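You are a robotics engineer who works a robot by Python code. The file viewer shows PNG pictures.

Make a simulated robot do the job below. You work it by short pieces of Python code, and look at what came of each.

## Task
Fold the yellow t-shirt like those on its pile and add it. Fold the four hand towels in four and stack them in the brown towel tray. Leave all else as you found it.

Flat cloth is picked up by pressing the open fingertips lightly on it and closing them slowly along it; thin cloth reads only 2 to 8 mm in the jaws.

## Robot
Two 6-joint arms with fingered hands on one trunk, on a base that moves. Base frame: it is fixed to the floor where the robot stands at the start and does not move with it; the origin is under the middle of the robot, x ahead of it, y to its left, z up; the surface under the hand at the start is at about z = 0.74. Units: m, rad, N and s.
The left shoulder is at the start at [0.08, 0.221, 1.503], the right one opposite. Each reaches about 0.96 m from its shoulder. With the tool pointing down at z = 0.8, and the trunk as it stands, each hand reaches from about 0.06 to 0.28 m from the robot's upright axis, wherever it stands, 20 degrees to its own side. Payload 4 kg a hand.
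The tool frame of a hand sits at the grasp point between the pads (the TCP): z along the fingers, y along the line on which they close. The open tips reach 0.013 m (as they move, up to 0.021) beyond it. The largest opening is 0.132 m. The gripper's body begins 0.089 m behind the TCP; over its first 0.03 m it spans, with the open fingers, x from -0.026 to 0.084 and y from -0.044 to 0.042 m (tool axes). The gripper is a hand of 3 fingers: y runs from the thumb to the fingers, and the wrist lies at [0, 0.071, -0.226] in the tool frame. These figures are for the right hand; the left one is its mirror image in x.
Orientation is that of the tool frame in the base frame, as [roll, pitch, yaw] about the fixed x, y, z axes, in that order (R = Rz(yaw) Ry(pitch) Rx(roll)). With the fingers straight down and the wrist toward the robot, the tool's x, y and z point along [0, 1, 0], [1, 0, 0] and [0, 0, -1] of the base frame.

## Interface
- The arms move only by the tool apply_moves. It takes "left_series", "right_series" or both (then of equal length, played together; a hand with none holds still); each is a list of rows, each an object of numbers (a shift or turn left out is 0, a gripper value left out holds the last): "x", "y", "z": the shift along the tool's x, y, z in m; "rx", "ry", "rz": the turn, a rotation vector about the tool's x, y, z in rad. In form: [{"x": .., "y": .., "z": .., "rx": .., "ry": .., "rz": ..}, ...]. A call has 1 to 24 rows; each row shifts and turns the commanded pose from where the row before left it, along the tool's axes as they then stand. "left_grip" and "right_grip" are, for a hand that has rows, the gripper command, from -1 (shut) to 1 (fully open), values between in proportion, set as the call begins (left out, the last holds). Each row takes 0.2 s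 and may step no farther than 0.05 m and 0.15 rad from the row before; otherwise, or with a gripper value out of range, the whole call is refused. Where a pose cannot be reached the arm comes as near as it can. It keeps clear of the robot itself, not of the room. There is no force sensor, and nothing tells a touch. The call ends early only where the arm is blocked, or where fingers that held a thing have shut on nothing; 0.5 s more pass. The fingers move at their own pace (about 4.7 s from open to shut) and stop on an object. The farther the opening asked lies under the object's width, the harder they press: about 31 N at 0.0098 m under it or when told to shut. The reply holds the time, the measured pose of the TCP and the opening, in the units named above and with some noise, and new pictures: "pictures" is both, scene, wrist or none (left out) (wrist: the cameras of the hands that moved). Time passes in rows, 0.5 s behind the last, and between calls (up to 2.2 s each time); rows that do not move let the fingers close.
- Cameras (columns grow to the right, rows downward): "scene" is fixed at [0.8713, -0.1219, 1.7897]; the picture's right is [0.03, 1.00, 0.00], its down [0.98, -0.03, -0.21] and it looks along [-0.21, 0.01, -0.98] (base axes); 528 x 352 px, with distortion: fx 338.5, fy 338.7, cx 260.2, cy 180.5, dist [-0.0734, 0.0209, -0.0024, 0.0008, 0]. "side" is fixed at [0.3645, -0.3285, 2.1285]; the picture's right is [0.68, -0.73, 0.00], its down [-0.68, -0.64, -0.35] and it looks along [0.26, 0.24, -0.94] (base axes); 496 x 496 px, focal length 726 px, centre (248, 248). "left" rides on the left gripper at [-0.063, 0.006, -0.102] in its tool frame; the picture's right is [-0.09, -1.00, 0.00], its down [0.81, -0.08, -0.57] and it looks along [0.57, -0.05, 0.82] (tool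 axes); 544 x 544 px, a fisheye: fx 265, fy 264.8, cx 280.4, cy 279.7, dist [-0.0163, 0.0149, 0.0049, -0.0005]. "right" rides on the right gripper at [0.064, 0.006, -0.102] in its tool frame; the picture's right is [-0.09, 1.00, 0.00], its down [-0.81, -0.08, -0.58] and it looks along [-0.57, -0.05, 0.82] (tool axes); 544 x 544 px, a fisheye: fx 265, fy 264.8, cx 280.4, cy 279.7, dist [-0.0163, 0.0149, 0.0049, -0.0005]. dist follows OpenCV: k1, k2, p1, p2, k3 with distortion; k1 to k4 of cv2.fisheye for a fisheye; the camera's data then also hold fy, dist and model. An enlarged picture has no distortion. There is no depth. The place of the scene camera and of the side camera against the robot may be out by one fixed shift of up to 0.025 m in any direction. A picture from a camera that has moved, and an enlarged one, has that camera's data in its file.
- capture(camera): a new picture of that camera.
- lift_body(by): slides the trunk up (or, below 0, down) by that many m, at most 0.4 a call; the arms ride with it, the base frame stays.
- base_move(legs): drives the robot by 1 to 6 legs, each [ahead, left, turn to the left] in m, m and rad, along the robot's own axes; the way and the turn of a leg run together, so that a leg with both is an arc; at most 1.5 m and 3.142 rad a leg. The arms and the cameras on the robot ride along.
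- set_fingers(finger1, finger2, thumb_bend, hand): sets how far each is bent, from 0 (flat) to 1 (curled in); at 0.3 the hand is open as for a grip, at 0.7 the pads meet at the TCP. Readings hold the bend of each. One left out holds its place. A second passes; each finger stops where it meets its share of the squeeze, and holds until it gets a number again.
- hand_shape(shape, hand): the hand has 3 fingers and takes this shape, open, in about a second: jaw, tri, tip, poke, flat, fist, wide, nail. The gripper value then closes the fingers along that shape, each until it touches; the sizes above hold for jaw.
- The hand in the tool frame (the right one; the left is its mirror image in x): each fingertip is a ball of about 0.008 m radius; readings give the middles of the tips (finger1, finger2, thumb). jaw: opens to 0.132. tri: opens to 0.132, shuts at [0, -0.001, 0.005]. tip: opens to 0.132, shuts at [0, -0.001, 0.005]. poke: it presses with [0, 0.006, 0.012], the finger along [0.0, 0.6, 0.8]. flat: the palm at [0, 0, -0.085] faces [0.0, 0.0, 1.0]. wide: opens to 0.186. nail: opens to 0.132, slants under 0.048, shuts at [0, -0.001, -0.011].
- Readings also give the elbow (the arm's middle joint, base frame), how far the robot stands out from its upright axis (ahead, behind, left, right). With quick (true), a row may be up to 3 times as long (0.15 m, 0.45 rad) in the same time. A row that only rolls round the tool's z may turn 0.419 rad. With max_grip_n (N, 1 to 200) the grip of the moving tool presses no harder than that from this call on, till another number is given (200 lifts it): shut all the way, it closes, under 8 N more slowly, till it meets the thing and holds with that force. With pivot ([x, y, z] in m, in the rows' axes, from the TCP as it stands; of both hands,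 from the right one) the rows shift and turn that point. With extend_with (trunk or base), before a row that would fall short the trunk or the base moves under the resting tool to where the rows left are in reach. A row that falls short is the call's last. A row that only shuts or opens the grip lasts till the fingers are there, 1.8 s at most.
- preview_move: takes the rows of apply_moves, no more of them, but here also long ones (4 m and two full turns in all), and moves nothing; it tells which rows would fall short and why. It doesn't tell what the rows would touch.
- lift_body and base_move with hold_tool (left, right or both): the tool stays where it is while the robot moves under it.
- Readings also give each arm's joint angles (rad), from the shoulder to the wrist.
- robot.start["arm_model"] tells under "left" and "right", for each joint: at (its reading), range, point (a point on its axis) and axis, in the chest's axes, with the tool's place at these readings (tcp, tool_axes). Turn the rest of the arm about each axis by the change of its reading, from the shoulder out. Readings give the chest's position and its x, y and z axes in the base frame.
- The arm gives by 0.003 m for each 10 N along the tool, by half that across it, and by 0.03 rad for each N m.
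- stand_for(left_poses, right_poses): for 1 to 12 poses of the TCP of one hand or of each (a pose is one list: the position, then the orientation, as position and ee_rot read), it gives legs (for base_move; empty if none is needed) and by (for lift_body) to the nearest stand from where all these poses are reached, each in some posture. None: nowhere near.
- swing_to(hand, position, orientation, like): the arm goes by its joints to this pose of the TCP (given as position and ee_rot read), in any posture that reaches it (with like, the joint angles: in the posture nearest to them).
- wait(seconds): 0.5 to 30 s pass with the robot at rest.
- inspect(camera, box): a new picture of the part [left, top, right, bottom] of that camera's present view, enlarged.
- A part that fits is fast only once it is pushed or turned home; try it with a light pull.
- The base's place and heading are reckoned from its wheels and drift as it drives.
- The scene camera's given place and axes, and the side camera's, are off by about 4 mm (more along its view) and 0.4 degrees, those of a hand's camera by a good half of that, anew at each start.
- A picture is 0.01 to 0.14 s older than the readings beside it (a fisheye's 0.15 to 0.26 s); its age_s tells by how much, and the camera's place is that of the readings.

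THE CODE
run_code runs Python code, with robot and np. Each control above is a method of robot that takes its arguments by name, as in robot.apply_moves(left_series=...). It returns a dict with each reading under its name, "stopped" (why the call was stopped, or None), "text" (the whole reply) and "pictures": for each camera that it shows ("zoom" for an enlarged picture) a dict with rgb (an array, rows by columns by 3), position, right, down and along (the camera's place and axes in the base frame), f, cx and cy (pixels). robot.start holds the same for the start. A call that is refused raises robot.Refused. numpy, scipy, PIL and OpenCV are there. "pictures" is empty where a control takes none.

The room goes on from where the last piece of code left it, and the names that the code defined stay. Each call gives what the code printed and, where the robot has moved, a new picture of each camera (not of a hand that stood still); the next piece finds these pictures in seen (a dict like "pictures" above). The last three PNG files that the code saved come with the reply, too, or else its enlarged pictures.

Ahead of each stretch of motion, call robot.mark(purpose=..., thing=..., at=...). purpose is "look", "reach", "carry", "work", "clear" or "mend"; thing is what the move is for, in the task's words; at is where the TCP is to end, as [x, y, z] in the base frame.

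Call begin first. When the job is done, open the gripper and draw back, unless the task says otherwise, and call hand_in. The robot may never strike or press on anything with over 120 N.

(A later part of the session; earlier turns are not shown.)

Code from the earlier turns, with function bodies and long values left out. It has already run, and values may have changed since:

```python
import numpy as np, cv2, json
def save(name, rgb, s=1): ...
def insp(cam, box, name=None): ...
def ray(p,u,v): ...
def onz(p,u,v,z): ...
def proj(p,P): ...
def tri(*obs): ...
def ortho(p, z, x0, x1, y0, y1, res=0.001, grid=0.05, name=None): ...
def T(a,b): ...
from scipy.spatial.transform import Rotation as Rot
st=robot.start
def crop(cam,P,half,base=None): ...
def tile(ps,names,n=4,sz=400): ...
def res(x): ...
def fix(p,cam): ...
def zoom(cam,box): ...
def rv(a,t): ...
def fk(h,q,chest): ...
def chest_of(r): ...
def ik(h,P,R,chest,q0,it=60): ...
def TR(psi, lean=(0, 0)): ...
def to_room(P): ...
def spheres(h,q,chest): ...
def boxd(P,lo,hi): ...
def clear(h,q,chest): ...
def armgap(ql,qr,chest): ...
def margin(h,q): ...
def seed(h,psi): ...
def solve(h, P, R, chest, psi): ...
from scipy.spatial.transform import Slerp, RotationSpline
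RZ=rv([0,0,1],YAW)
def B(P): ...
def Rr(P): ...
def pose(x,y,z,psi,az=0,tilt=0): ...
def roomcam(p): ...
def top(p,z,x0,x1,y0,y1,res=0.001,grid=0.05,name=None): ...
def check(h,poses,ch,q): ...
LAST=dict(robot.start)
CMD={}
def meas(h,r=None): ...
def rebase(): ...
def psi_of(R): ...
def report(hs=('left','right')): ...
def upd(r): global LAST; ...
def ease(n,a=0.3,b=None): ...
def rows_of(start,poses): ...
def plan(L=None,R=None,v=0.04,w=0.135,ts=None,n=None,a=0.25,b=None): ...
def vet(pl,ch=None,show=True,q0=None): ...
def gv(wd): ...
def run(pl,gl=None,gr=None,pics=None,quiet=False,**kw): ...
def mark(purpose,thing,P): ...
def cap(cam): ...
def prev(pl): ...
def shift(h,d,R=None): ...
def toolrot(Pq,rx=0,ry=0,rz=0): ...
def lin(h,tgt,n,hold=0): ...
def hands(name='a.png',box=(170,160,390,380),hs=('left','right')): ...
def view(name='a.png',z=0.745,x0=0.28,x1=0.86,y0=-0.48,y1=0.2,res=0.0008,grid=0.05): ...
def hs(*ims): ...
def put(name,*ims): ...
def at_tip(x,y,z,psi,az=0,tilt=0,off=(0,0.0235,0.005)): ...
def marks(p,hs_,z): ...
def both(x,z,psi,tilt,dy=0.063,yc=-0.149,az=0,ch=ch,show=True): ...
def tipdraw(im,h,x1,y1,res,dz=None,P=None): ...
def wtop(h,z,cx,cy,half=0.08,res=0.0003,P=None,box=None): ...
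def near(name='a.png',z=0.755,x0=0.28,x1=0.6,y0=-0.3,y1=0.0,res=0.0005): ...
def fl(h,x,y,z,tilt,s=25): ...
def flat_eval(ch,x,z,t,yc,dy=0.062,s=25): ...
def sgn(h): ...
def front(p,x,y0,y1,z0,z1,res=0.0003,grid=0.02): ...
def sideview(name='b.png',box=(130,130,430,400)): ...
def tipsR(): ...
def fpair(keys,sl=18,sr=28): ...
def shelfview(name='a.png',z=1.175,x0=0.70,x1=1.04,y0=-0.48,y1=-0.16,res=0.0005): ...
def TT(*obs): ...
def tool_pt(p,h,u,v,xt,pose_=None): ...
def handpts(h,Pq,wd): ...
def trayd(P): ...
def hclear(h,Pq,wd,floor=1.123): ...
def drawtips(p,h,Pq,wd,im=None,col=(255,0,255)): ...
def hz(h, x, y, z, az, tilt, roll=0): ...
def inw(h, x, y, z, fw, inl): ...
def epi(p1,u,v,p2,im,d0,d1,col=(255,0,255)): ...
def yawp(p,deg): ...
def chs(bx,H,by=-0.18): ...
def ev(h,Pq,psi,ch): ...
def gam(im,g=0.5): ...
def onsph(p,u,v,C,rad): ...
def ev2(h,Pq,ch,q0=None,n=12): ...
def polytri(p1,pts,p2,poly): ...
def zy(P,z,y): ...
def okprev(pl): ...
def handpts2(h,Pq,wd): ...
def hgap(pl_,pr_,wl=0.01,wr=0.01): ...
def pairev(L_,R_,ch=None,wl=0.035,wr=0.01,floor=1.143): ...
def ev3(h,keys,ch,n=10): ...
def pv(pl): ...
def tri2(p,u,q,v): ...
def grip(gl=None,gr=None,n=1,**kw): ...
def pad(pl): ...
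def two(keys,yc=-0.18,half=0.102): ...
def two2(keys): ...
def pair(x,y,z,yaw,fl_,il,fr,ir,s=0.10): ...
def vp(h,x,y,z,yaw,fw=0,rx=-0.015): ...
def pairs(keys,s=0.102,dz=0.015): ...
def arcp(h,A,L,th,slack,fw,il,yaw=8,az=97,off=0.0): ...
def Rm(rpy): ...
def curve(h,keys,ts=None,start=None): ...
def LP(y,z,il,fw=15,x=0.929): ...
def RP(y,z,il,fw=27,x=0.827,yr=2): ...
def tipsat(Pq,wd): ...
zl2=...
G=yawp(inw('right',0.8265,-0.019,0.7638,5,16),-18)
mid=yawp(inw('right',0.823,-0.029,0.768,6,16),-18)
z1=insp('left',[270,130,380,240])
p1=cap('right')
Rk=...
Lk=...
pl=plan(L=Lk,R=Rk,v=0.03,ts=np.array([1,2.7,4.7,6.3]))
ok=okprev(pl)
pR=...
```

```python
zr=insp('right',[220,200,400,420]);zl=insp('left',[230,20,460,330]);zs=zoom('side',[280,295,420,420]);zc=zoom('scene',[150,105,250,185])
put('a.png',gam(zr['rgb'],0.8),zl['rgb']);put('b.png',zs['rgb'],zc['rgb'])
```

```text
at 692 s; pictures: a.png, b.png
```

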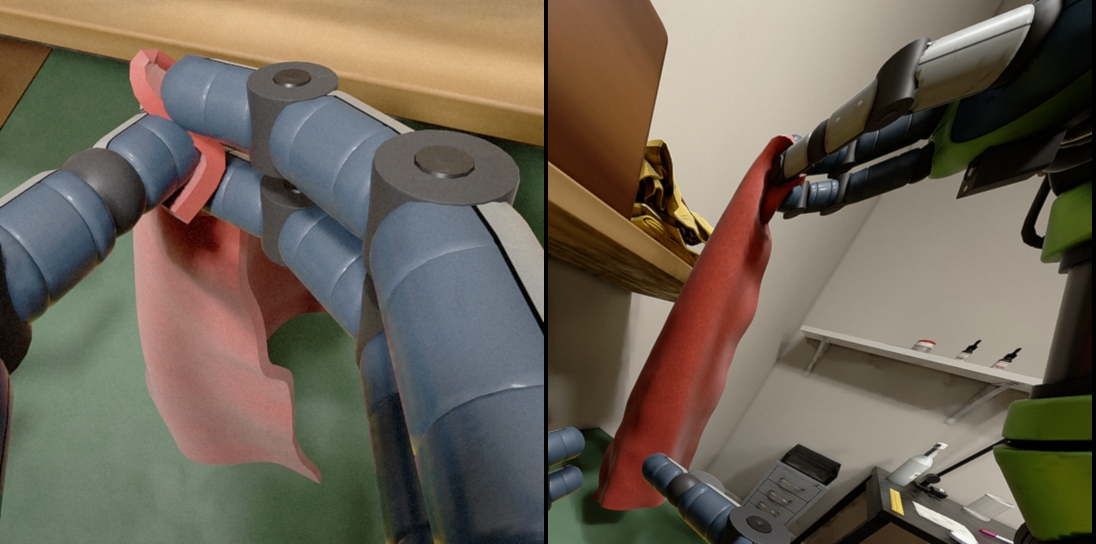

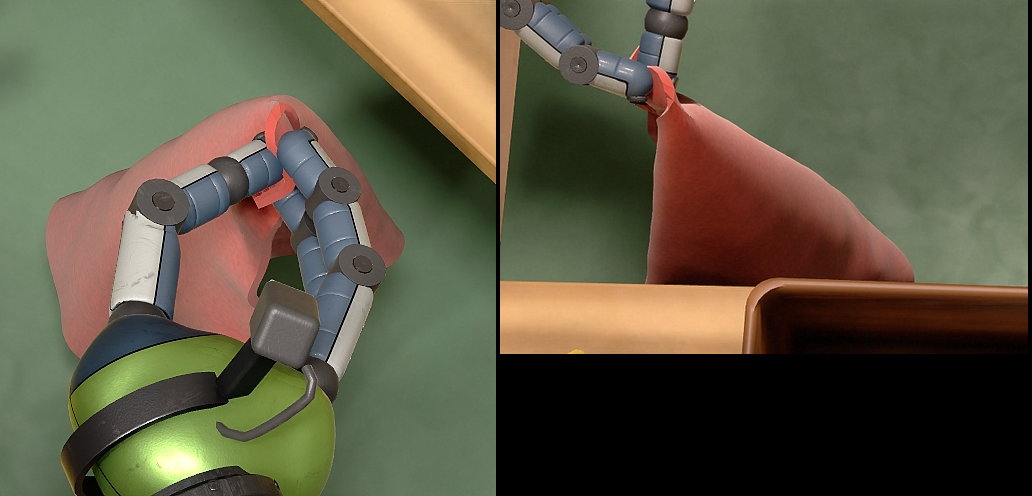

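```python
Pc=meas('right')[0]
print('A',onsph(zr,320,483,Pc,0.32))
for uv in[(404,240),(390,265),(370,280)]:print('side',uv,onsph(zs,*uv,Pc,0.232))
print('right',onsph(zr,325,312,Pc,0.232),onsph(zr,325,312,Pc,0.25))
zs2=zoom('side',[340,320,410,390]);zr2=insp('right',[300,280,400,380])
put('a.png',zs2['rgb'],gam(zr2['rgb'],0.7))
put('b.png',top(zs,0.955,0.54,0.74,-0.37,-0.13,0.0004,0.02),top(zr,0.955,0.54,0.74,-0.37,-0.13,0.0004,0.02))
```

```text
A [array([ 0.5726, -0.2786,  1.4926]), array([ 0.6151, -0.306 ,  0.8591])]
side (404, 240) [array([ 0.594 , -0.3032,  1.4061]), array([ 0.7233, -0.2971,  0.9657])]
side (390, 265) [array([ 0.5864, -0.3052,  1.4045]), array([ 0.7116, -0.3003,  0.9612])]
side (370, 280) [array([ 0.5797, -0.3042,  1.4032]), array([ 0.7011, -0.2987,  0.9574])]
right [array([ 0.5479, -0.2901,  1.3945]), array([ 0.6949, -0.2818,  0.955 ])] [array([ 0.5422, -0.2904,  1.4116]), array([ 0.7006, -0.2815,  0.9379])]
at 692 s; pictures: a.png, b.png
```

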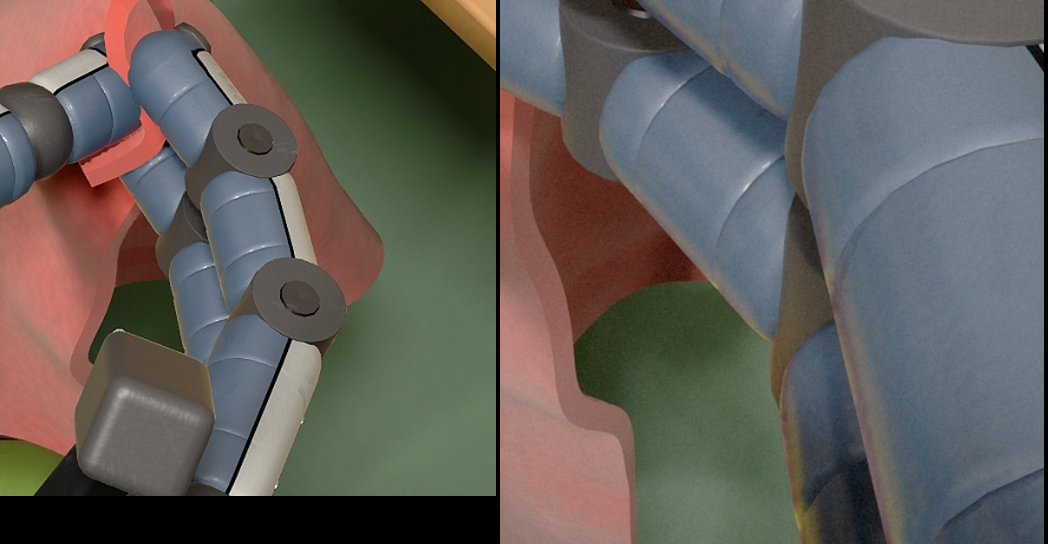

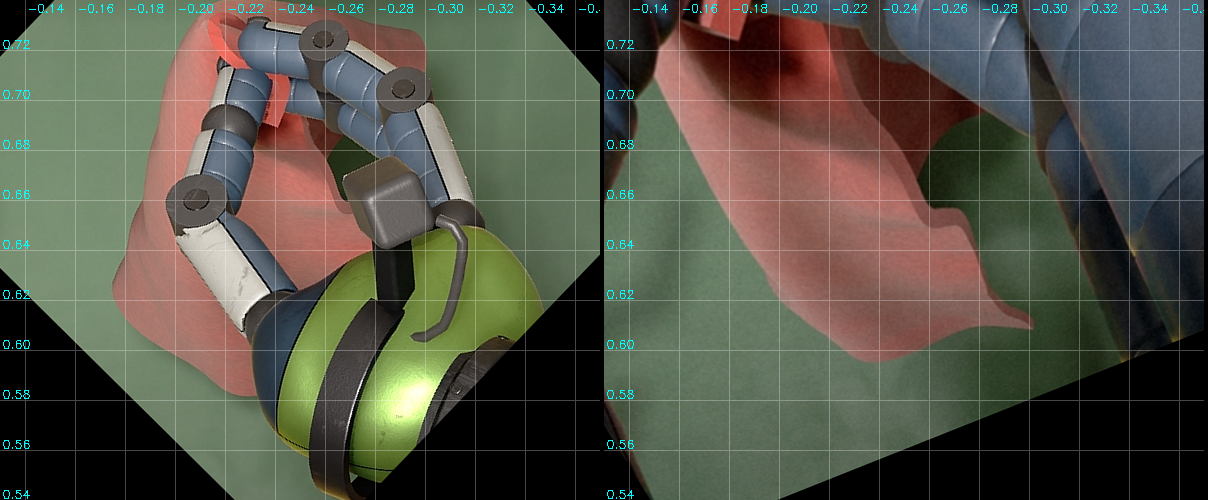

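```python
report()
Rk=[hz('right',0.655,-0.17,1.18,-24,66,3)]
Lk=[hz('left',0.54,-0.12,0.96,-28,97,-5),hz('left',0.54,-0.195,0.94,-14,104,0)]
pl=plan(L=Lk,R=Rk,v=0.025,w=0.085)
qq=vet(pl);ok=okprev(pl);print(ok,min(hgap(a,b,0.032,0.004) for a,b in zip(pl['left'],pl['right'])))
ch=chest_of(LAST)
for az in(-25,-14,0):
    print(az,ev3('left',Lk+[hz('left',0.665,-0.24,0.965,az,105)],ch))
```

```text
left [ 0.5649 -0.0504  0.9882] psi 49 err mm [0. 0. 0.] rot [0. 0. 0.] w 0.0322 [0.61, 0.6, 0.6] tipz [0.996  0.9725 0.9919]
right [ 0.6439 -0.2507  1.1779] psi -66 err mm [0. 0. 0.] rot [0. 0. 0.] w 0.0 [0.72, 0.71, 0.7] tipz [1.1856 1.1641 1.1765]
t 688.9 chest [0.0974, -0.18, 1.3733] stopped None
left N 14 maxerr 0.000@10 margin 0.25@0 clear 0.083 table @13 q [-0.67 -0.39  1.69  2.49 -0.56 -1.09]
right N 14 maxerr 0.000@13 margin 0.03@5 clear 0.106 trayF @13 q [-0.73  0.2   2.32 -0.46 -1.29  2.16]
armgap 0.077@13
True 0.195
-25 e0.000 m0.87 (path 0.28) c0.098 q[ 1.46  2.   -0.84 -0.58]
-14 e0.000 m0.63 (path 0.28) c0.100 q[ 1.48  2.24 -0.57 -0.83]
0 e0.053 m0.00 (path 0.00) c0.109 q[ 1.45  2.86 -0.36 -1.62]
at 692 s; pictures: scene, side
```

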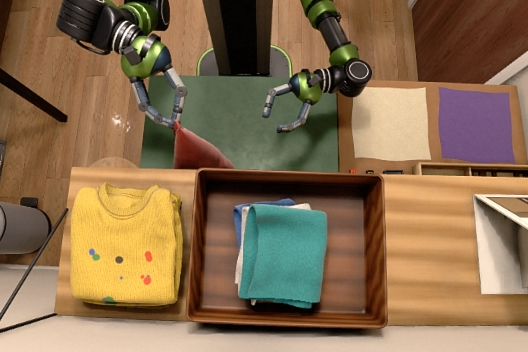

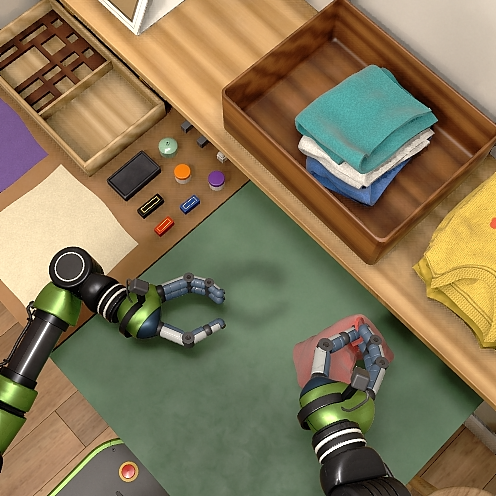

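```python
Rk=[hz('right',0.662,-0.21,1.18,1,66,3),hz('right',0.662,-0.17,1.18,-24,66,3)]
Lk=[hz('left',0.545,-0.12,0.96,-28,97,-5),hz('left',0.545,-0.195,0.94,-14,104,0)]
pl=plan(L=Lk,R=Rk,v=0.025,w=0.085,ts=np.array([1,2.]))
qq=vet(pl);ok=okprev(pl);print(ok,min(hgap(a,b,0.032,0.004) for a,b in zip(pl['left'],pl['right'])))
if ok:
    mark('reach','second corner of the red hand towel',Lk[-1])
    run(pl)
    pL=cap('left');pR=cap('right')
    zl=insp('left',[150,40,410,380]);zr=insp('right',[220,200,400,420])
    put('a.png',gam(zl['rgb'],0.8),gam(zr['rgb'],0.8))
```

```text
left N 14 maxerr 0.000@10 margin 0.25@0 clear 0.082 table @13 q [-0.66 -0.38  1.68  2.46 -0.57 -1.06]
right N 14 maxerr 0.000@13 margin 0.07@4 clear 0.099 trayF @13 q [-0.71  0.21  2.3  -0.45 -1.28  2.16]
armgap 0.077@13
True 0.197
left [ 0.5456 -0.1943  0.9404] psi 76 err mm [0.6 0.7 0.4] rot [ 0.003  0.005 -0.002] w 0.0322 [0.61, 0.6, 0.6] tipz [0.9535 0.9303 0.9408]
right [ 0.6623 -0.1697  1.1809] psi -115 err mm [0.3 0.3 0.9] rot [-0.003 -0.001  0.003] w 0.0 [0.72, 0.71, 0.7] tipz [1.1886 1.1671 1.1798]
t 695.4 chest [0.0976, -0.1795, 1.3732] stopped None
at 696 s; pictures: scene, right, left, side, a.png
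```

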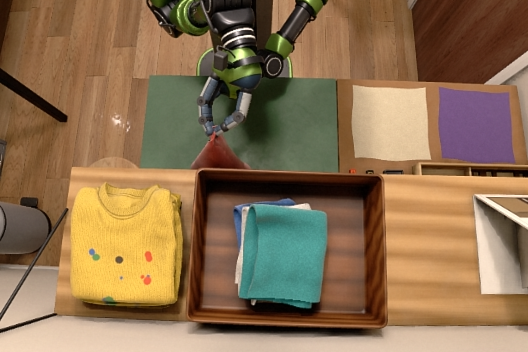

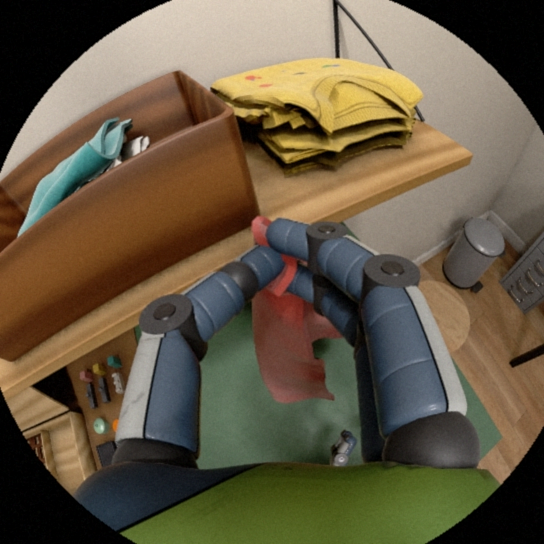

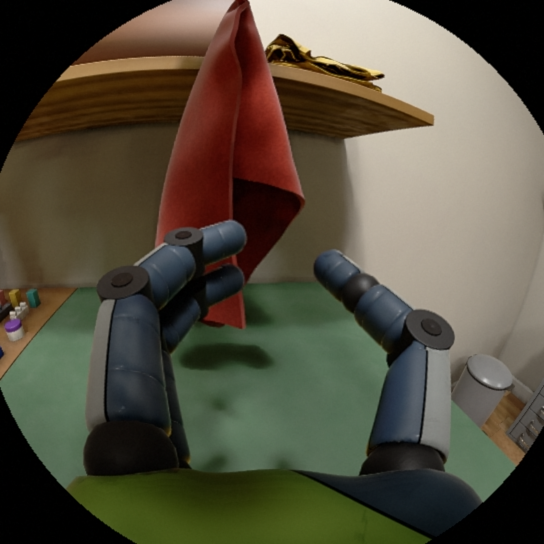

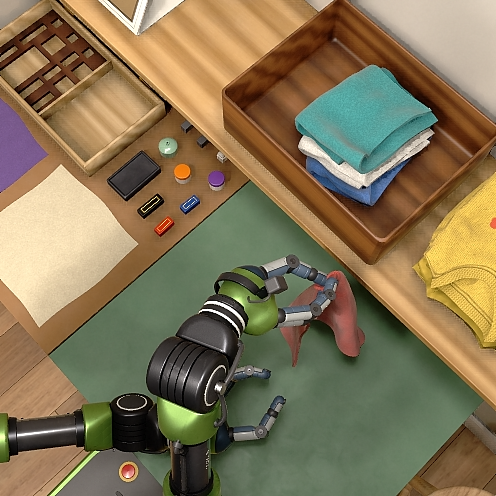

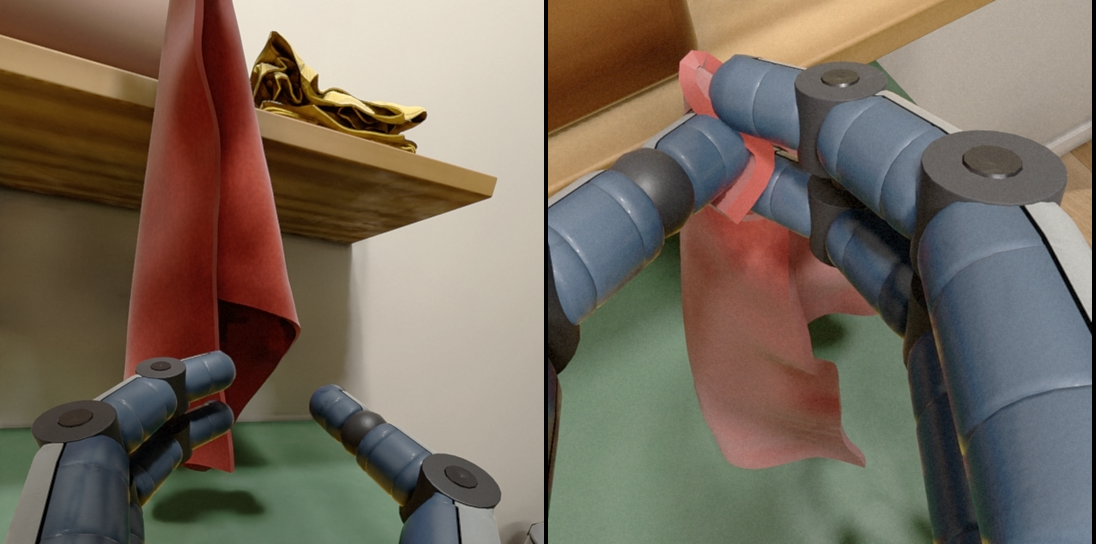

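```python
zs=zoom('side',[275,260,380,370]);zr2=insp('right',[250,280,360,390]);zl2=insp('left',[200,110,320,230]);zl3=insp('left',[190,0,310,120]);zc=zoom('scene',[180,115,260,180])
put('a.png',gam(zs['rgb'],0.8),gam(zr2['rgb'],0.8));put('b.png',gam(zl2['rgb'],0.6),gam(zl3['rgb'],0.6));put('c.png',gam(zc['rgb'],0.7))
```

```text
at 696 s; pictures: a.png, b.png, c.png
```

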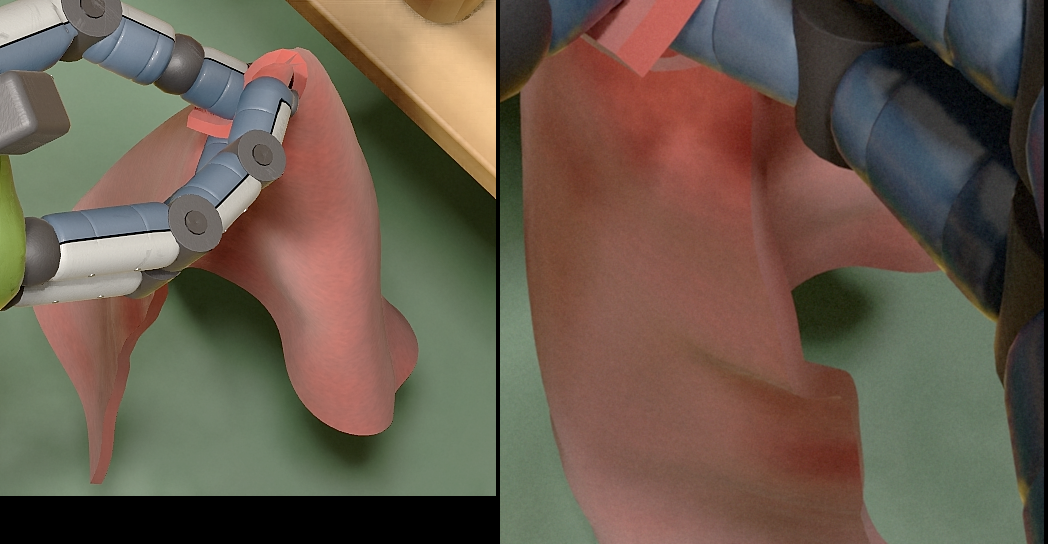

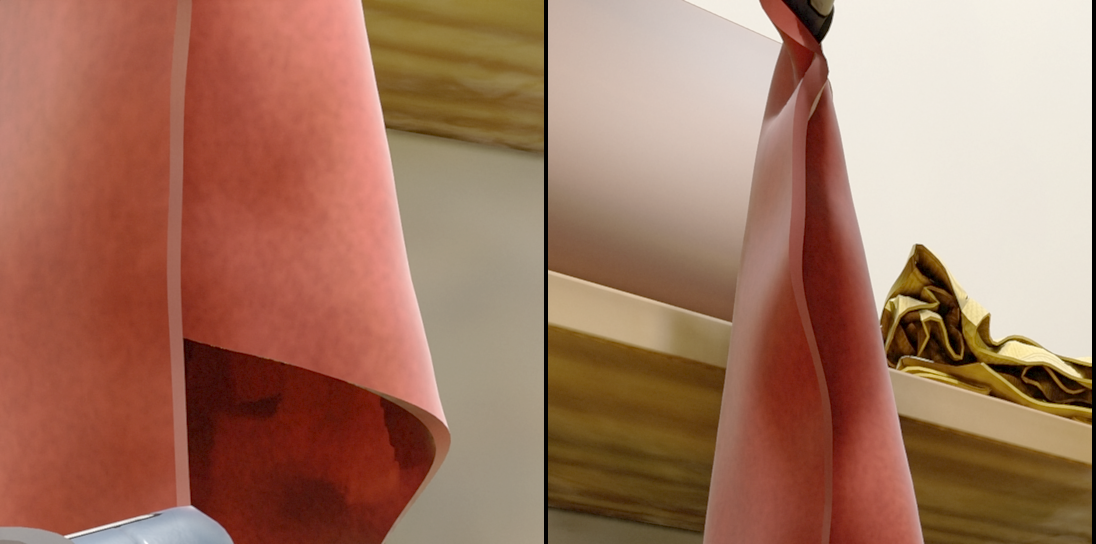

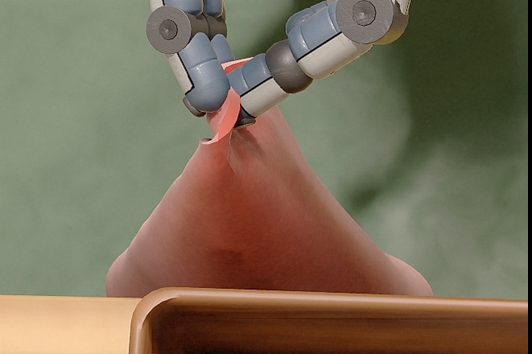

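```python
Pc=meas('right')[0]
print('flap edge');E=polytri(zl2,[(185,340),(230,349),(280,362),(370,392),(430,425),(448,440)],zs,[(150,258),(190,268),(230,282),(265,305),(283,340),(290,385),(315,420),(360,435),(390,425)])
print(np.linalg.norm(E-Rr(Pc),axis=1))
print('A',tri2(zl,(234,471),zs,(98,483)),np.linalg.norm(tri2(zl,(234,471),zs,(98,483))[0]-Rr(Pc)))
print('long edge');E2=polytri(zl2,[(180,100),(175,300),(183,490)],zs,[(200,200),(166,290),(160,315),(135,350),(125,400),(105,480)])
ch=chest_of(LAST)
for az,tilt,roll in[(-24,66,50),(0,66,50),(25,66,50),(25,66,80),(45,66,80),(0,40,3),(25,35,30),(25,45,60),(0,20,3),(-24,66,-50)]:
    print(az,tilt,roll,ev3('right',[hz('right',0.662,-0.19,1.18,az,tilt,roll)],ch))
```

```text
flap edge
(185, 340) [ 0.6773 -0.1838  0.9789] 0.0001 [231. 283.]
(230, 349) [ 0.6798 -0.1948  0.9779] 0.0001 [258. 300.]
(280, 362) [ 0.6776 -0.2069  0.976 ] 0.0001 [278. 330.]
(370, 392) [ 0.6668 -0.2276  0.9711] 0.0 [297. 395.]
(430, 425) [ 0.6707 -0.2455  0.9642] 0.0 [339. 428.]
(448, 440) [ 0.6794 -0.2542  0.9603] 0.0 [372. 431.]
[0.2031 0.2053 0.2088 0.2177 0.2297 0.2369]
A (array([ 0.6129, -0.1908,  0.8657]), np.float64(0.0007555731084672895)) 0.31972216476485
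long edge
(180, 100) [ 0.6423 -0.1788  1.0204] 0.0 [161. 311.]
(175, 300) [ 0.6357 -0.1778  0.9858] 0.0 [138. 346.]
(183, 490) [ 0.6331 -0.1796  0.9501] 0.0001 [130. 377.]
-24 66 50 e0.053 m0.00 (path 0.00) c0.097 q[ 2.24 -1.06 -0.95  3.  ]
0 66 50 e0.000 m0.14 (path 0.14) c0.107 q[ 2.42 -0.22 -0.69  2.66]
25 66 50 e0.000 m0.15 (path 0.11) c0.104 q[ 2.42  0.89 -0.88  1.94]
25 66 80 e0.000 m0.14 (path 0.11) c0.103 q[ 2.43  0.43 -0.54  2.66]
45 66 80 e0.000 m0.24 (path 0.11) c0.095 q[ 2.33  1.22 -0.85  2.2 ]
0 40 3 e0.000 m0.17 (path 0.17) c0.094 q[ 2.35  0.43 -1.84  2.07]
25 35 30 e0.000 m0.26 (path 0.16) c0.090 q[ 2.31  0.79 -1.75  2.23]
25 45 60 e0.000 m0.13 (path 0.12) c0.091 q[ 2.43  0.52 -1.28  2.53]
0 20 3 e0.022 m0.00 (path 0.00) c0.071 q[ 2.15  0.63 -2.01  2.32]
-24 66 -50 e0.000 m0.04 (path 0.04) c0.101 q[ 2.28 -0.29 -1.97  1.35]
at 696 s; pictures: none, as the robot has not moved
```

```python
import scipy.sparse as _sp, scipy.sparse.linalg as _spl, time as _tm
class Sheet:
    def __init__(s,Lb=0.035,W=0.248,Lg=0.335,nu=19,nv=25,inset=(0.018,0.016)):
        s.nu,s.nv=nu,nv;hu,hv=W/(nu-1),Lg/(nv-1);s.U=np.array([[i*hu,j*hv] for i in range(nu) for j in range(nv)]);n=s.n=nu*nv
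        I=lambda i,j:i*nv+j;E=[];K=[]
        for i in range(nu):
            for j in range(nv):
                if i+1<nu:E.append((I(i,j),I(i+1,j)));K.append(1)
                if j+1<nv:E.append((I(i,j),I(i,j+1)));K.append(1)
                if i+1<nu and j+1<nv:E+=[(I(i,j),I(i+1,j+1)),(I(i+1,j),I(i,j+1))];K+=[0.12,0.12]
        s.E=np.array(E);s.K=np.array(K)*40.;s.l=np.linalg.norm(s.U[s.E[:,0]]-s.U[s.E[:,1]],axis=1)
        d2=lambda m,h:_sp.diags([1,-2,1],[0,1,2],(m-2,m))/h**2;d1=lambda m,h:_sp.diags([-1,1],[0,1],(m-1,m))/h
        Dx=_sp.kron(d2(nu,hu),_sp.eye(nv));Dy=_sp.kron(_sp.eye(nu),d2(nv,hv));Dxy=_sp.kron(d1(nu,hu),d1(nv,hv))
        s.Q=(Lb**3*hu*hv*(Dx.T@Dx+Dy.T@Dy+2*Dxy.T@Dxy)).tocsr()
        wu=np.r_[.5,np.ones(nu-2),.5];wv=np.r_[.5,np.ones(nv-2),.5];s.m=np.outer(wu,wv).ravel()*hu*hv
        s.inset=np.array(inset);s.cl=np.where((abs(s.U[:,0]-inset[0])<0.019)&(s.U[:,1]<inset[1]+0.004))[0]
        s.kc=np.zeros(n);s.kc[s.cl]=200.;s.Q3=_sp.kron(s.Q,_sp.eye(3)).tocsr()
    def flat(s,P,R): d=s.U-s.inset;return P+np.outer(d[:,0],R[:,0])+np.outer(d[:,1],R[:,2])
    def en(s,X,T):
        e=X[s.E[:,0]]-X[s.E[:,1]];L=np.linalg.norm(e,axis=1)
        return .5*(s.K*(L-s.l)**2).sum()+.5*(X*(s.Q@X)).sum()+s.m@X[:,2]+.5*(s.kc[:,None]*(X-T)**2).sum()
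    def relax(s,X,P,R,it=25,mu=2e-3):
        T=s.flat(P,R);a,b=s.E.T
        r=lambda u:(3*u[:,None,None]+np.arange(3)[None,:,None]+np.zeros((1,1,3),int)).ravel();c=lambda u:(3*u[:,None,None]+np.arange(3)[None,None,:]+np.zeros((1,3,1),int)).ravel()
        rr=np.r_[r(a),r(b),r(a),r(b)];cc=np.r_[c(a),c(b),c(b),c(a)]
        for _ in range(it):
            e=X[a]-X[b];L=np.linalg.norm(e,axis=1);u=e/L[:,None];f=(s.K*(L-s.l))[:,None]*u
            g=s.Q@X+s.kc[:,None]*(X-T);g[:,2]+=s.m;np.add.at(g,a,f);np.add.at(g,b,-f)
            uu=u[:,:,None]*u[:,None,:];Hh=(s.K[:,None,None]*(uu+np.maximum(1-s.l/L,0)[:,None,None]*(np.eye(3)-uu))).ravel()
            H=_sp.coo_matrix((np.r_[Hh,Hh,-Hh,-Hh],(rr,cc)),(3*s.n,3*s.n)).tocsc()+s.Q3+_sp.diags(np.repeat(s.kc+mu*s.m/s.m.max()*0.1,3))
            d=-_spl.spsolve(H.tocsc(),g.ravel()).reshape(-1,3);E0=s.en(X,T);t=1
            while s.en(X+t*d,T)>E0 and t>1e-3:t*=.5
            X=X+t*d
            if abs(t*d).max()<5e-5:break
        return X
def roomR(p): return Rr(p[0]),RZ.T@p[1]
def sweep(S,X,p0,p1,n=6,it=15):
    P0,R0=roomR(p0);P1,R1=roomR(p1);sl=Slerp([0,1],Rot.from_matrix([R0,R1]))
    for t in np.linspace(0,1,n+1)[1:]: X=S.relax(X,P0+(P1-P0)*t,sl(t).as_matrix(),it if t<1 else 80)
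    return X
def xsec(S,X,P,lab=''):
    im=np.full((400,400,3),255,np.uint8);px=lambda p:(int(200-(p[1]-P[1])/0.0007),int(200-(p[0]-P[0])/0.0007));Gd=X.reshape(S.nu,S.nv,3)
    from scipy.interpolate import RegularGridInterpolator as RG
    f=RG((np.linspace(0,0.248,S.nu),np.linspace(0,0.335,S.nv)),Gd)
    for rad,col in[(0.245,(200,0,0)),(0.15,(255,160,160))]:
        c=f([[rad*np.cos(t),rad*np.sin(t)] for t in np.linspace(0,np.pi/2,60)]);cv2.polylines(im,[np.array([px(p) for p in c])],False,col,2)
    cv2.polylines(im,[np.array([px(p) for p in np.r_[Gd[-1,:],Gd[::-1,-1]]])],False,(150,150,150),1)
    for nm,p in[('C',Gd[-1,0]),('A',Gd[0,-1]),('D',Gd[-1,-1]),('+',P)]:cv2.putText(im,nm,px(p),0,0.6,(0,0,200),2)
    cv2.putText(im,lab,(5,20),0,0.6,(0,0,0),1);return im
t0=_tm.time();ims=[];SX={}
for Lb in(0.022,0.03):
    S=Sheet(Lb);p0=hz('right',0.662,-0.17,1.18,-24,0,50);P0,R0=roomR(p0)
    p0=hz('right',0.662,-0.17,1.18,-24,80,90);P0,R0=roomR(p0)
    X=S.relax(S.flat(P0,R0),P0,R0,150,mu=2e-2);ims.append(xsec(S,X,P0,'%g roll90'%Lb))
    X=sweep(S,X,p0,CMD['right']);ims.append(xsec(S,X,P0,'%g now'%Lb));SX[Lb]=(S,X);Gd=X.reshape(S.nu,S.nv,3);print(Lb,Gd[-1,0],Gd[0,-1],Gd[-1,-1],_tm.time()-t0)
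put('a.png',*ims)
```

```text
0.022 [ 0.7101 -0.0931  0.9979] [ 0.6619 -0.0883  0.882 ] [ 0.6575 -0.2365  0.7961] 8.473129510879517
0.03 [ 0.6758 -0.0605  1.0043] [ 0.7273 -0.0744  0.8911] [ 0.6465 -0.2451  0.7977] 13.211320400238037
at 696 s; pictures: a.png
```

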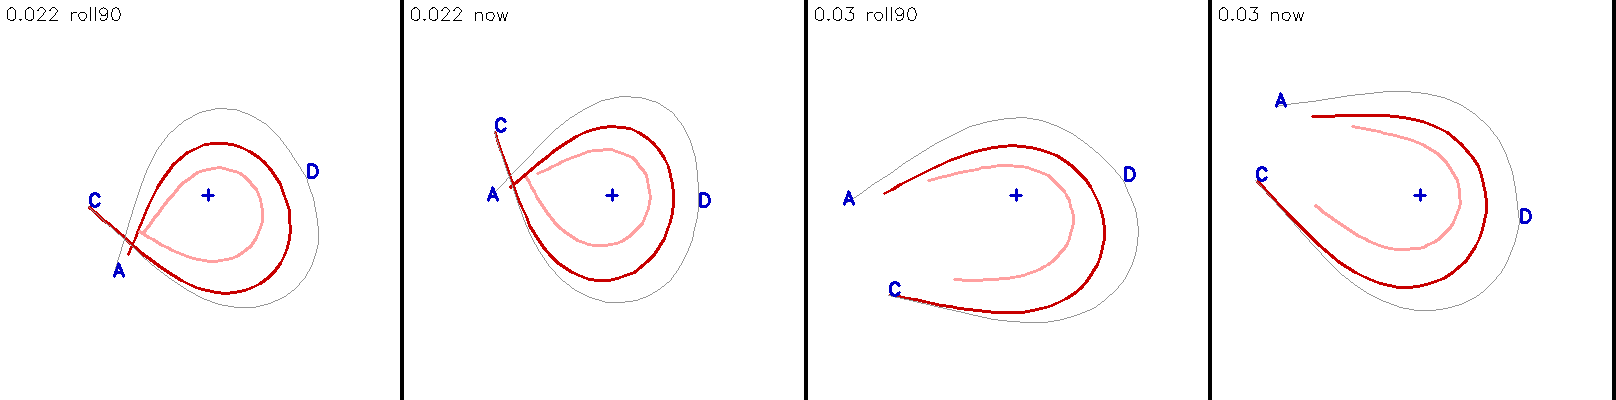

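```python
zs=zoom('side',[275,300,345,370]);zl4=insp('left',[190,270,270,350]);zr4=insp('right',[255,335,345,425])
put('a.png',gam(zs['rgb'],0.8),gam(zl4['rgb'],0.7),gam(zr4['rgb'],0.8))
put('b.png',top(zs,0.865,0.56,0.72,-0.23,-0.07,0.0004,0.02),top(zr4,0.865,0.56,0.72,-0.23,-0.07,0.0004,0.02))
ch=chest_of(LAST)
for az in(0,15,30):
    for tilt in(60,75,90):
        G=hz('left',0.628,-0.177,0.885,az,tilt);pre=(G[0]-G[1][:,2]*0.05,G[1])
        print(az,tilt,ev3('left',[pre,G],ch))
```

```text
0 60 e0.000 m0.68 (path 0.43) c0.146 q[ 1.88  0.41 -0.55  1.48]
0 75 e0.000 m0.81 (path 0.39) c0.127 q[ 1.76  0.73 -0.2   0.99]
0 90 e0.000 m0.14 (path 0.00) c0.086 q[ 1.56  2.72 -0.25 -1.16]
15 60 e0.000 m0.07 (path 0.00) c0.146 q[ 1.83  2.79  0.54 -0.84]
15 75 e0.526 m0.00 (path 0.00) c0.015 q[ 1.31  2.86 -0.67 -2.35]
15 90 e0.400 m0.00 (path 0.00) c-0.002 q[ 1.21  2.86 -0.71 -2.26]
30 60 e0.799 m0.00 (path 0.00) c0.080 q[ 1.3   2.86 -1.27 -2.23]
30 75 e0.669 m0.00 (path 0.00) c0.055 q[ 1.18  2.86 -1.19 -2.22]
30 90 e0.554 m0.00 (path 0.00) c0.001 q[ 0.97  2.86 -1.18 -2.31]
at 696 s; pictures: a.png, b.png
```

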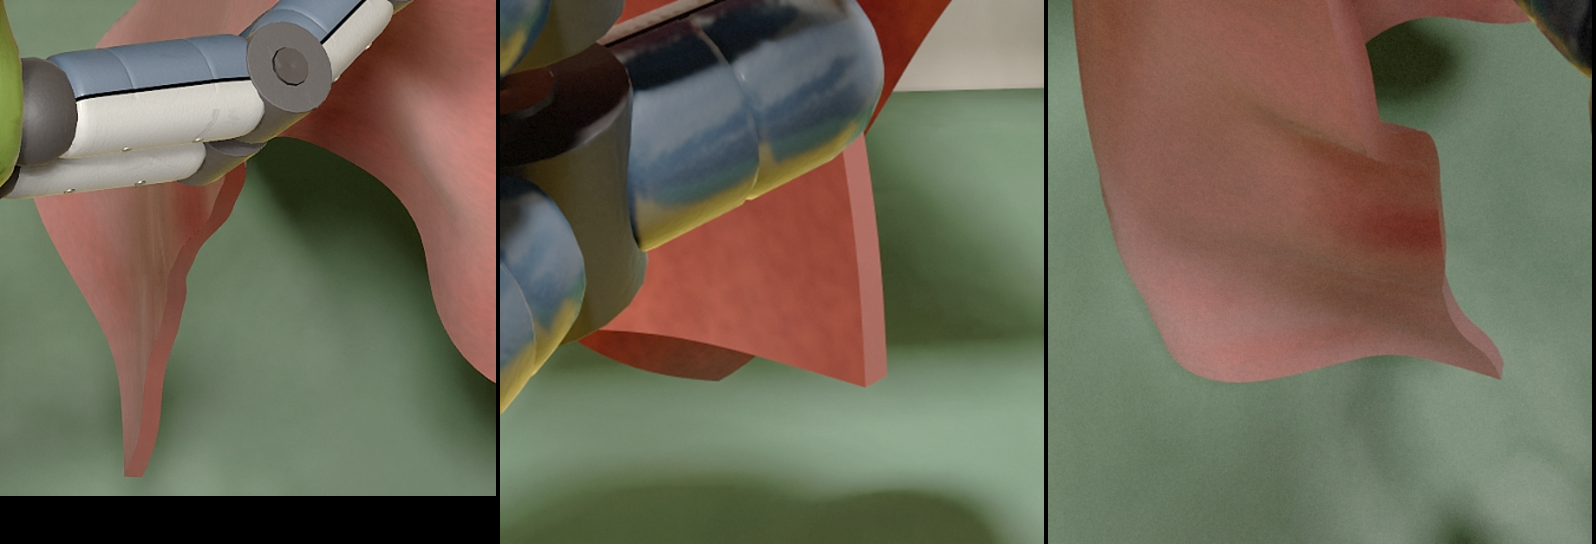

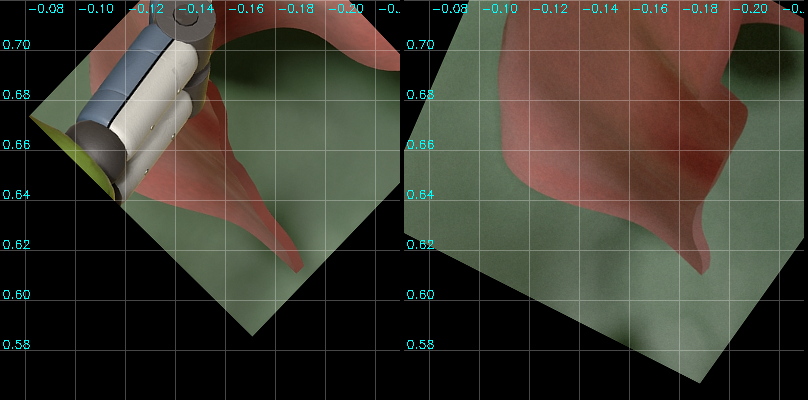

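```python
ch=chest_of(LAST);print(np.round(np.array(LAST['left_joint angles']),2), [ (j['range']) for j in st['arm_model']['left']['joints']] if 'joints' in st['arm_model']['left'] else '')
for az,tilt,roll in[(15,60,0),(25,60,0),(25,60,-15),(25,60,15),(35,60,-10),(25,50,0),(20,68,0)]:
    G=hz('left',0.631,-0.168,0.885,az,tilt,roll);pre=(G[0]-G[1][:,2]*0.05,G[1])
    ks=[hz('left',0.555,-0.19,0.925,-14,66),pre,G]
    print(az,tilt,roll,ev3('left',ks,ch))
    pl=plan(L=ks,v=0.03);vet(pl)
```

```text
[-0.66 -0.39  0.    1.7   2.45 -0.56 -1.05] 
15 60 0 e0.000 m0.73 (path 0.48) c0.146 q[ 1.84 -0.3  -0.53  2.25]
left N 14 maxerr 0.000@13 margin 0.42@0 clear 0.086 table @0 q [-0.72 -0.16  1.84 -0.3  -0.53  2.25]
armgap -0.007@10
25 60 0 e0.000 m0.35 (path 0.28) c0.146 q[ 1.78 -0.67 -0.65  2.66]
left N 15 maxerr 0.000@0 margin 0.29@11 clear 0.086 table @0 q [-0.8  -0.09  1.78 -0.67 -0.65  2.66]
armgap -0.024@11
25 60 -15 e0.053 m0.00 (path 0.00) c0.152 q[ 1.73 -1.02 -0.61  3.  ]
left N 17 maxerr 0.053@13 margin 0.00@12 clear 0.085 table @0 q [-0.83 -0.09  1.73 -1.02 -0.61  3.  ]
armgap -0.025@13
25 60 15 e0.000 m0.76 (path 0.48) c0.148 q[ 1.81 -0.42 -0.79  2.24]
left N 15 maxerr 0.000@2 margin 0.42@0 clear 0.085 table @0 q [-0.78 -0.08  1.81 -0.42 -0.79  2.24]
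armgap -0.036@11
35 60 -10 e0.061 m0.00 (path 0.00) c0.155 q[ 1.66 -1.07 -0.8   3.  ]
left N 18 maxerr 0.061@17 margin 0.00@13 clear 0.085 table @0 q [-0.88 -0.01  1.66 -1.07 -0.8   3.  ]
armgap -0.039@13
25 50 0 e0.000 m0.51 (path 0.44) c0.142 q[ 1.84 -0.37 -0.78  2.49]
left N 16 maxerr 0.000@10 margin 0.42@0 clear 0.085 table @0 q [-0.75 -0.06  1.84 -0.37 -0.78  2.49]
armgap -0.035@12
20 68 0 e0.000 m0.30 (path 0.21) c0.138 q[ 1.74 -0.83 -0.48  2.7 ]
left N 14 maxerr 0.000@13 margin 0.24@11 clear 0.086 table @0 q [-0.8  -0.14  1.74 -0.83 -0.48  2.7 ]
armgap -0.001@10
at 696 s; pictures: none, as the robot has not moved
```

```python
Rk=[hz('right',0.665,-0.185,1.185,-54,66,3)]
for az,tilt in[(-8,100),(-5,104),(-12,98)]:
    Lk=[hz('left',0.555,-0.185,0.89,az,tilt,0)]
    pl=plan(L=Lk,R=Rk,v=0.02,w=0.075);qq=vet(pl);print(pv(pl))
    print(ev3('left',Lk+[hz('left',0.63,-0.18,0.892,az,tilt)],ch))
```

```text
left N 10 maxerr 0.000@7 margin 0.09@9 clear 0.053 table @9 q [-0.71 -0.33  1.54  2.77 -0.52 -1.33]
right N 10 maxerr 0.000@0 margin 0.27@0 clear 0.069 trayF @9 q [-0.8   0.41  2.   -1.   -1.46  2.52]
armgap 0.075@2
ok
e0.000 m0.42 (path 0.09) c0.050 q[ 1.43  2.44 -0.58 -1.02]
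left N 10 maxerr 0.038@9 margin 0.00@7 clear 0.039 table @9 q [-0.76 -0.3   1.46  2.86 -0.6  -1.57]
right N 10 maxerr 0.000@0 margin 0.27@0 clear 0.069 trayF @9 q [-0.8   0.41  2.   -1.   -1.46  2.52]
armgap 0.075@2
left hand would fall short: row 9 (row 9: joint 4 at its end (1 is at the shoulder); short by 0.005 m and 0.017 rad; another posture of the arm reache
e0.000 m0.21 (path 0.00) c0.038 q[ 1.35  2.66 -0.62 -1.27]
left N 10 maxerr 0.000@0 margin 0.37@9 clear 0.056 table @9 q [-0.64 -0.35  1.58  2.49 -0.55 -1.05]
right N 10 maxerr 0.000@0 margin 0.27@0 clear 0.069 trayF @9 q [-0.8   0.41  2.   -1.   -1.46  2.52]
armgap 0.076@2
ok
e0.000 m0.63 (path 0.37) c0.055 q[ 1.46  2.23 -0.63 -0.8 ]
at 696 s; pictures: scene, side
```

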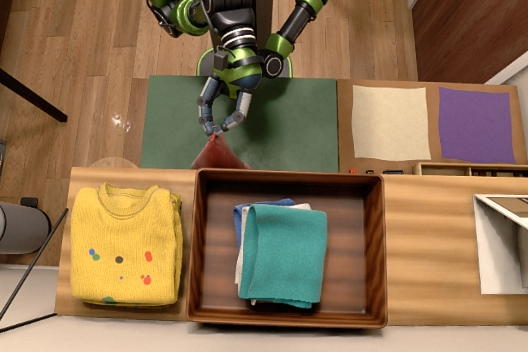

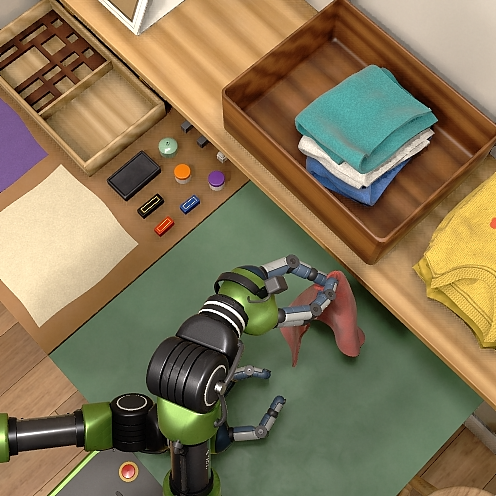

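```python
Rk=[hz('right',0.665,-0.185,1.185,-54,66,3)];Lk=[hz('left',0.555,-0.185,0.893,-10,99,0)]
pl=plan(L=Lk,R=Rk,v=0.02,w=0.075);qq=vet(pl)
if okprev(pl):
    mark('reach','outer edge of the red hand towel',Lk[-1])
    run(pl,gl=0.05)
    zl=insp('left',[170,100,390,320]);zr=insp('right',[230,290,370,430]);zs=zoom('side',[265,260,385,380])
    put('a.png',gam(zl['rgb'],0.8),gam(zr['rgb'],0.8),zs['rgb'])
```

```text
left N 10 maxerr 0.000@6 margin 0.24@9 clear 0.057 table @9 q [-0.68 -0.35  1.58  2.62 -0.52 -1.18]
right N 10 maxerr 0.000@0 margin 0.27@0 clear 0.069 trayF @9 q [-0.8   0.41  2.   -1.   -1.46  2.52]
armgap 0.075@2
left [ 0.5557 -0.1844  0.8935] psi 80 err mm [0.7 0.6 0.5] rot [0.002 0.001 0.002] w 0.0499 [0.55, 0.55, 0.55] tipz [0.9062 0.8829 0.8941]
right [ 0.6653 -0.1841  1.186 ] psi -145 err mm [0.3 0.9 1. ] rot [-0.004 -0.004  0.003] w 0.0 [0.72, 0.71, 0.7] tipz [1.1937 1.1722 1.1849]
t 698.3 chest [0.0979, -0.1792, 1.3732] stopped None
at 700 s; pictures: scene, right, left, side, a.png
```

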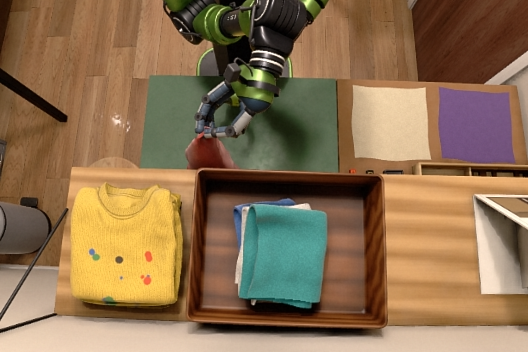

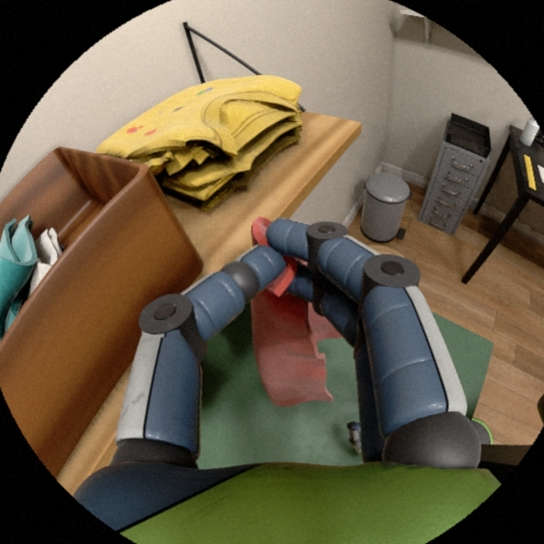

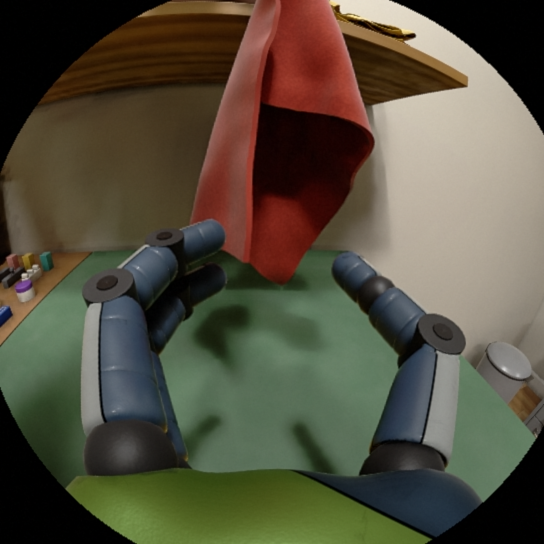

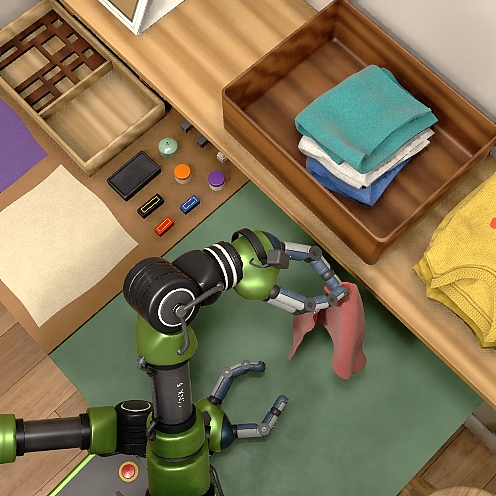

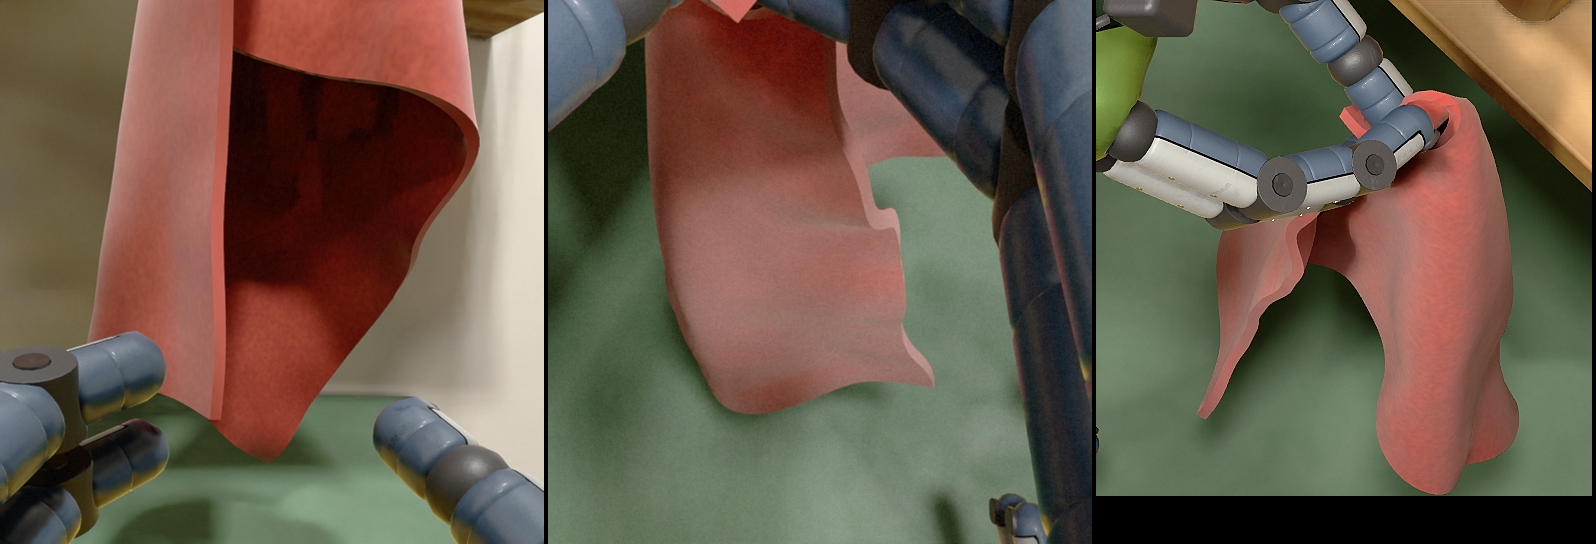

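```python
A_=tri2(zl,(215,419),zr,(385,386));print('A',A_,tri2(zl,(215,419),zs,(106,417)))
print('bottom');Eb=polytri(zl,[(190,408),(165,396)],zr,[(385,386),(350,382),(320,382),(290,390),(250,407),(200,414)])
print('edge');Ee=polytri(zl,[(218,370),(219,320),(220,260),(222,200)],zs,[(106,417),(122,375),(135,340),(160,310),(185,290),(205,262),(215,220)])
put('b.png',top(zs,0.865,0.56,0.74,-0.25,-0.07,0.0004,0.02),top(zr,0.865,0.56,0.74,-0.25,-0.07,0.0004,0.02))
```

```text
A (array([ 0.6143, -0.178 ,  0.8704]), np.float64(0.002149396906611478)) (array([ 0.6156, -0.178 ,  0.8695]), np.float64(0.001914905606019034))
bottom
(190, 408) [ 0.6334 -0.1691  0.8667] 0.0001 [334. 382.]
(165, 396) [ 0.6447 -0.1596  0.8672] 0.0 [300. 387.]
edge
(218, 370) [ 0.6187 -0.1778  0.8869] 0.0001 [112. 401.]
(219, 320) [ 0.6204 -0.1774  0.9037] 0.0 [117. 389.]
(220, 260) [ 0.6224 -0.1771  0.9225] 0.0 [122. 375.]
(222, 200) [ 0.6235 -0.177   0.94  ] 0.0 [126. 363.]
at 700 s; pictures: b.png
```

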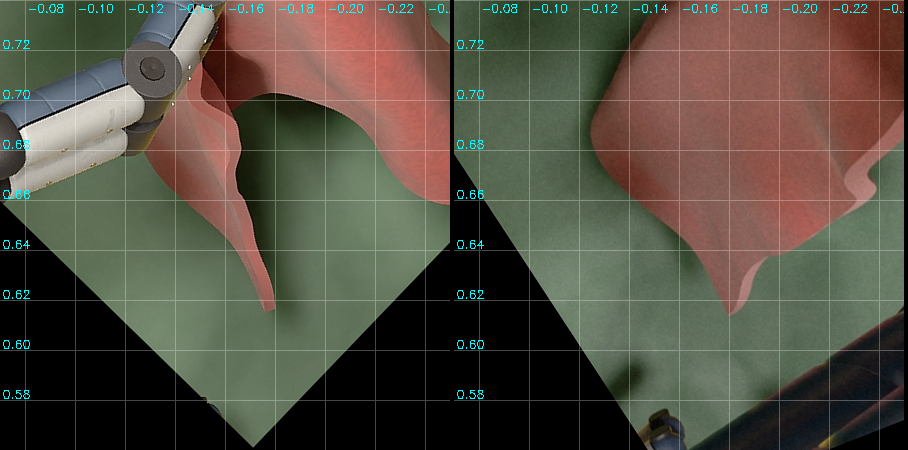

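```python
G=hz('left',0.634,-0.171,0.892,-9,99)
pl=plan(L=[hz('left',0.595,-0.171,0.89,-9,99),G],v=0.02);vet(pl)
if okprev(pl):
    mark('reach','outer edge of the red hand towel',G)
    run(pl,gl=0.04,quiet=True);grip(gl=0.0)
    zl=insp('left',[170,130,390,350]);put('a.png',gam(zl['rgb'],0.8))
```

```text
left N 6 maxerr 0.000@0 margin 0.28@0 clear 0.051 table @3 q [-0.48 -0.19  1.45  2.33 -0.6  -0.9 ]
armgap 0.093@0
left [ 0.6342 -0.1705  0.893 ] psi 81 err mm [0.2 0.5 1. ] rot [ 0.     0.    -0.003] w 0.0 [0.71, 0.71, 0.7] tipz [0.9058 0.8817 0.8934]
t 704.4 chest [0.0982, -0.1792, 1.3732] stopped None
at 705 s; pictures: scene, left, side, a.png
```

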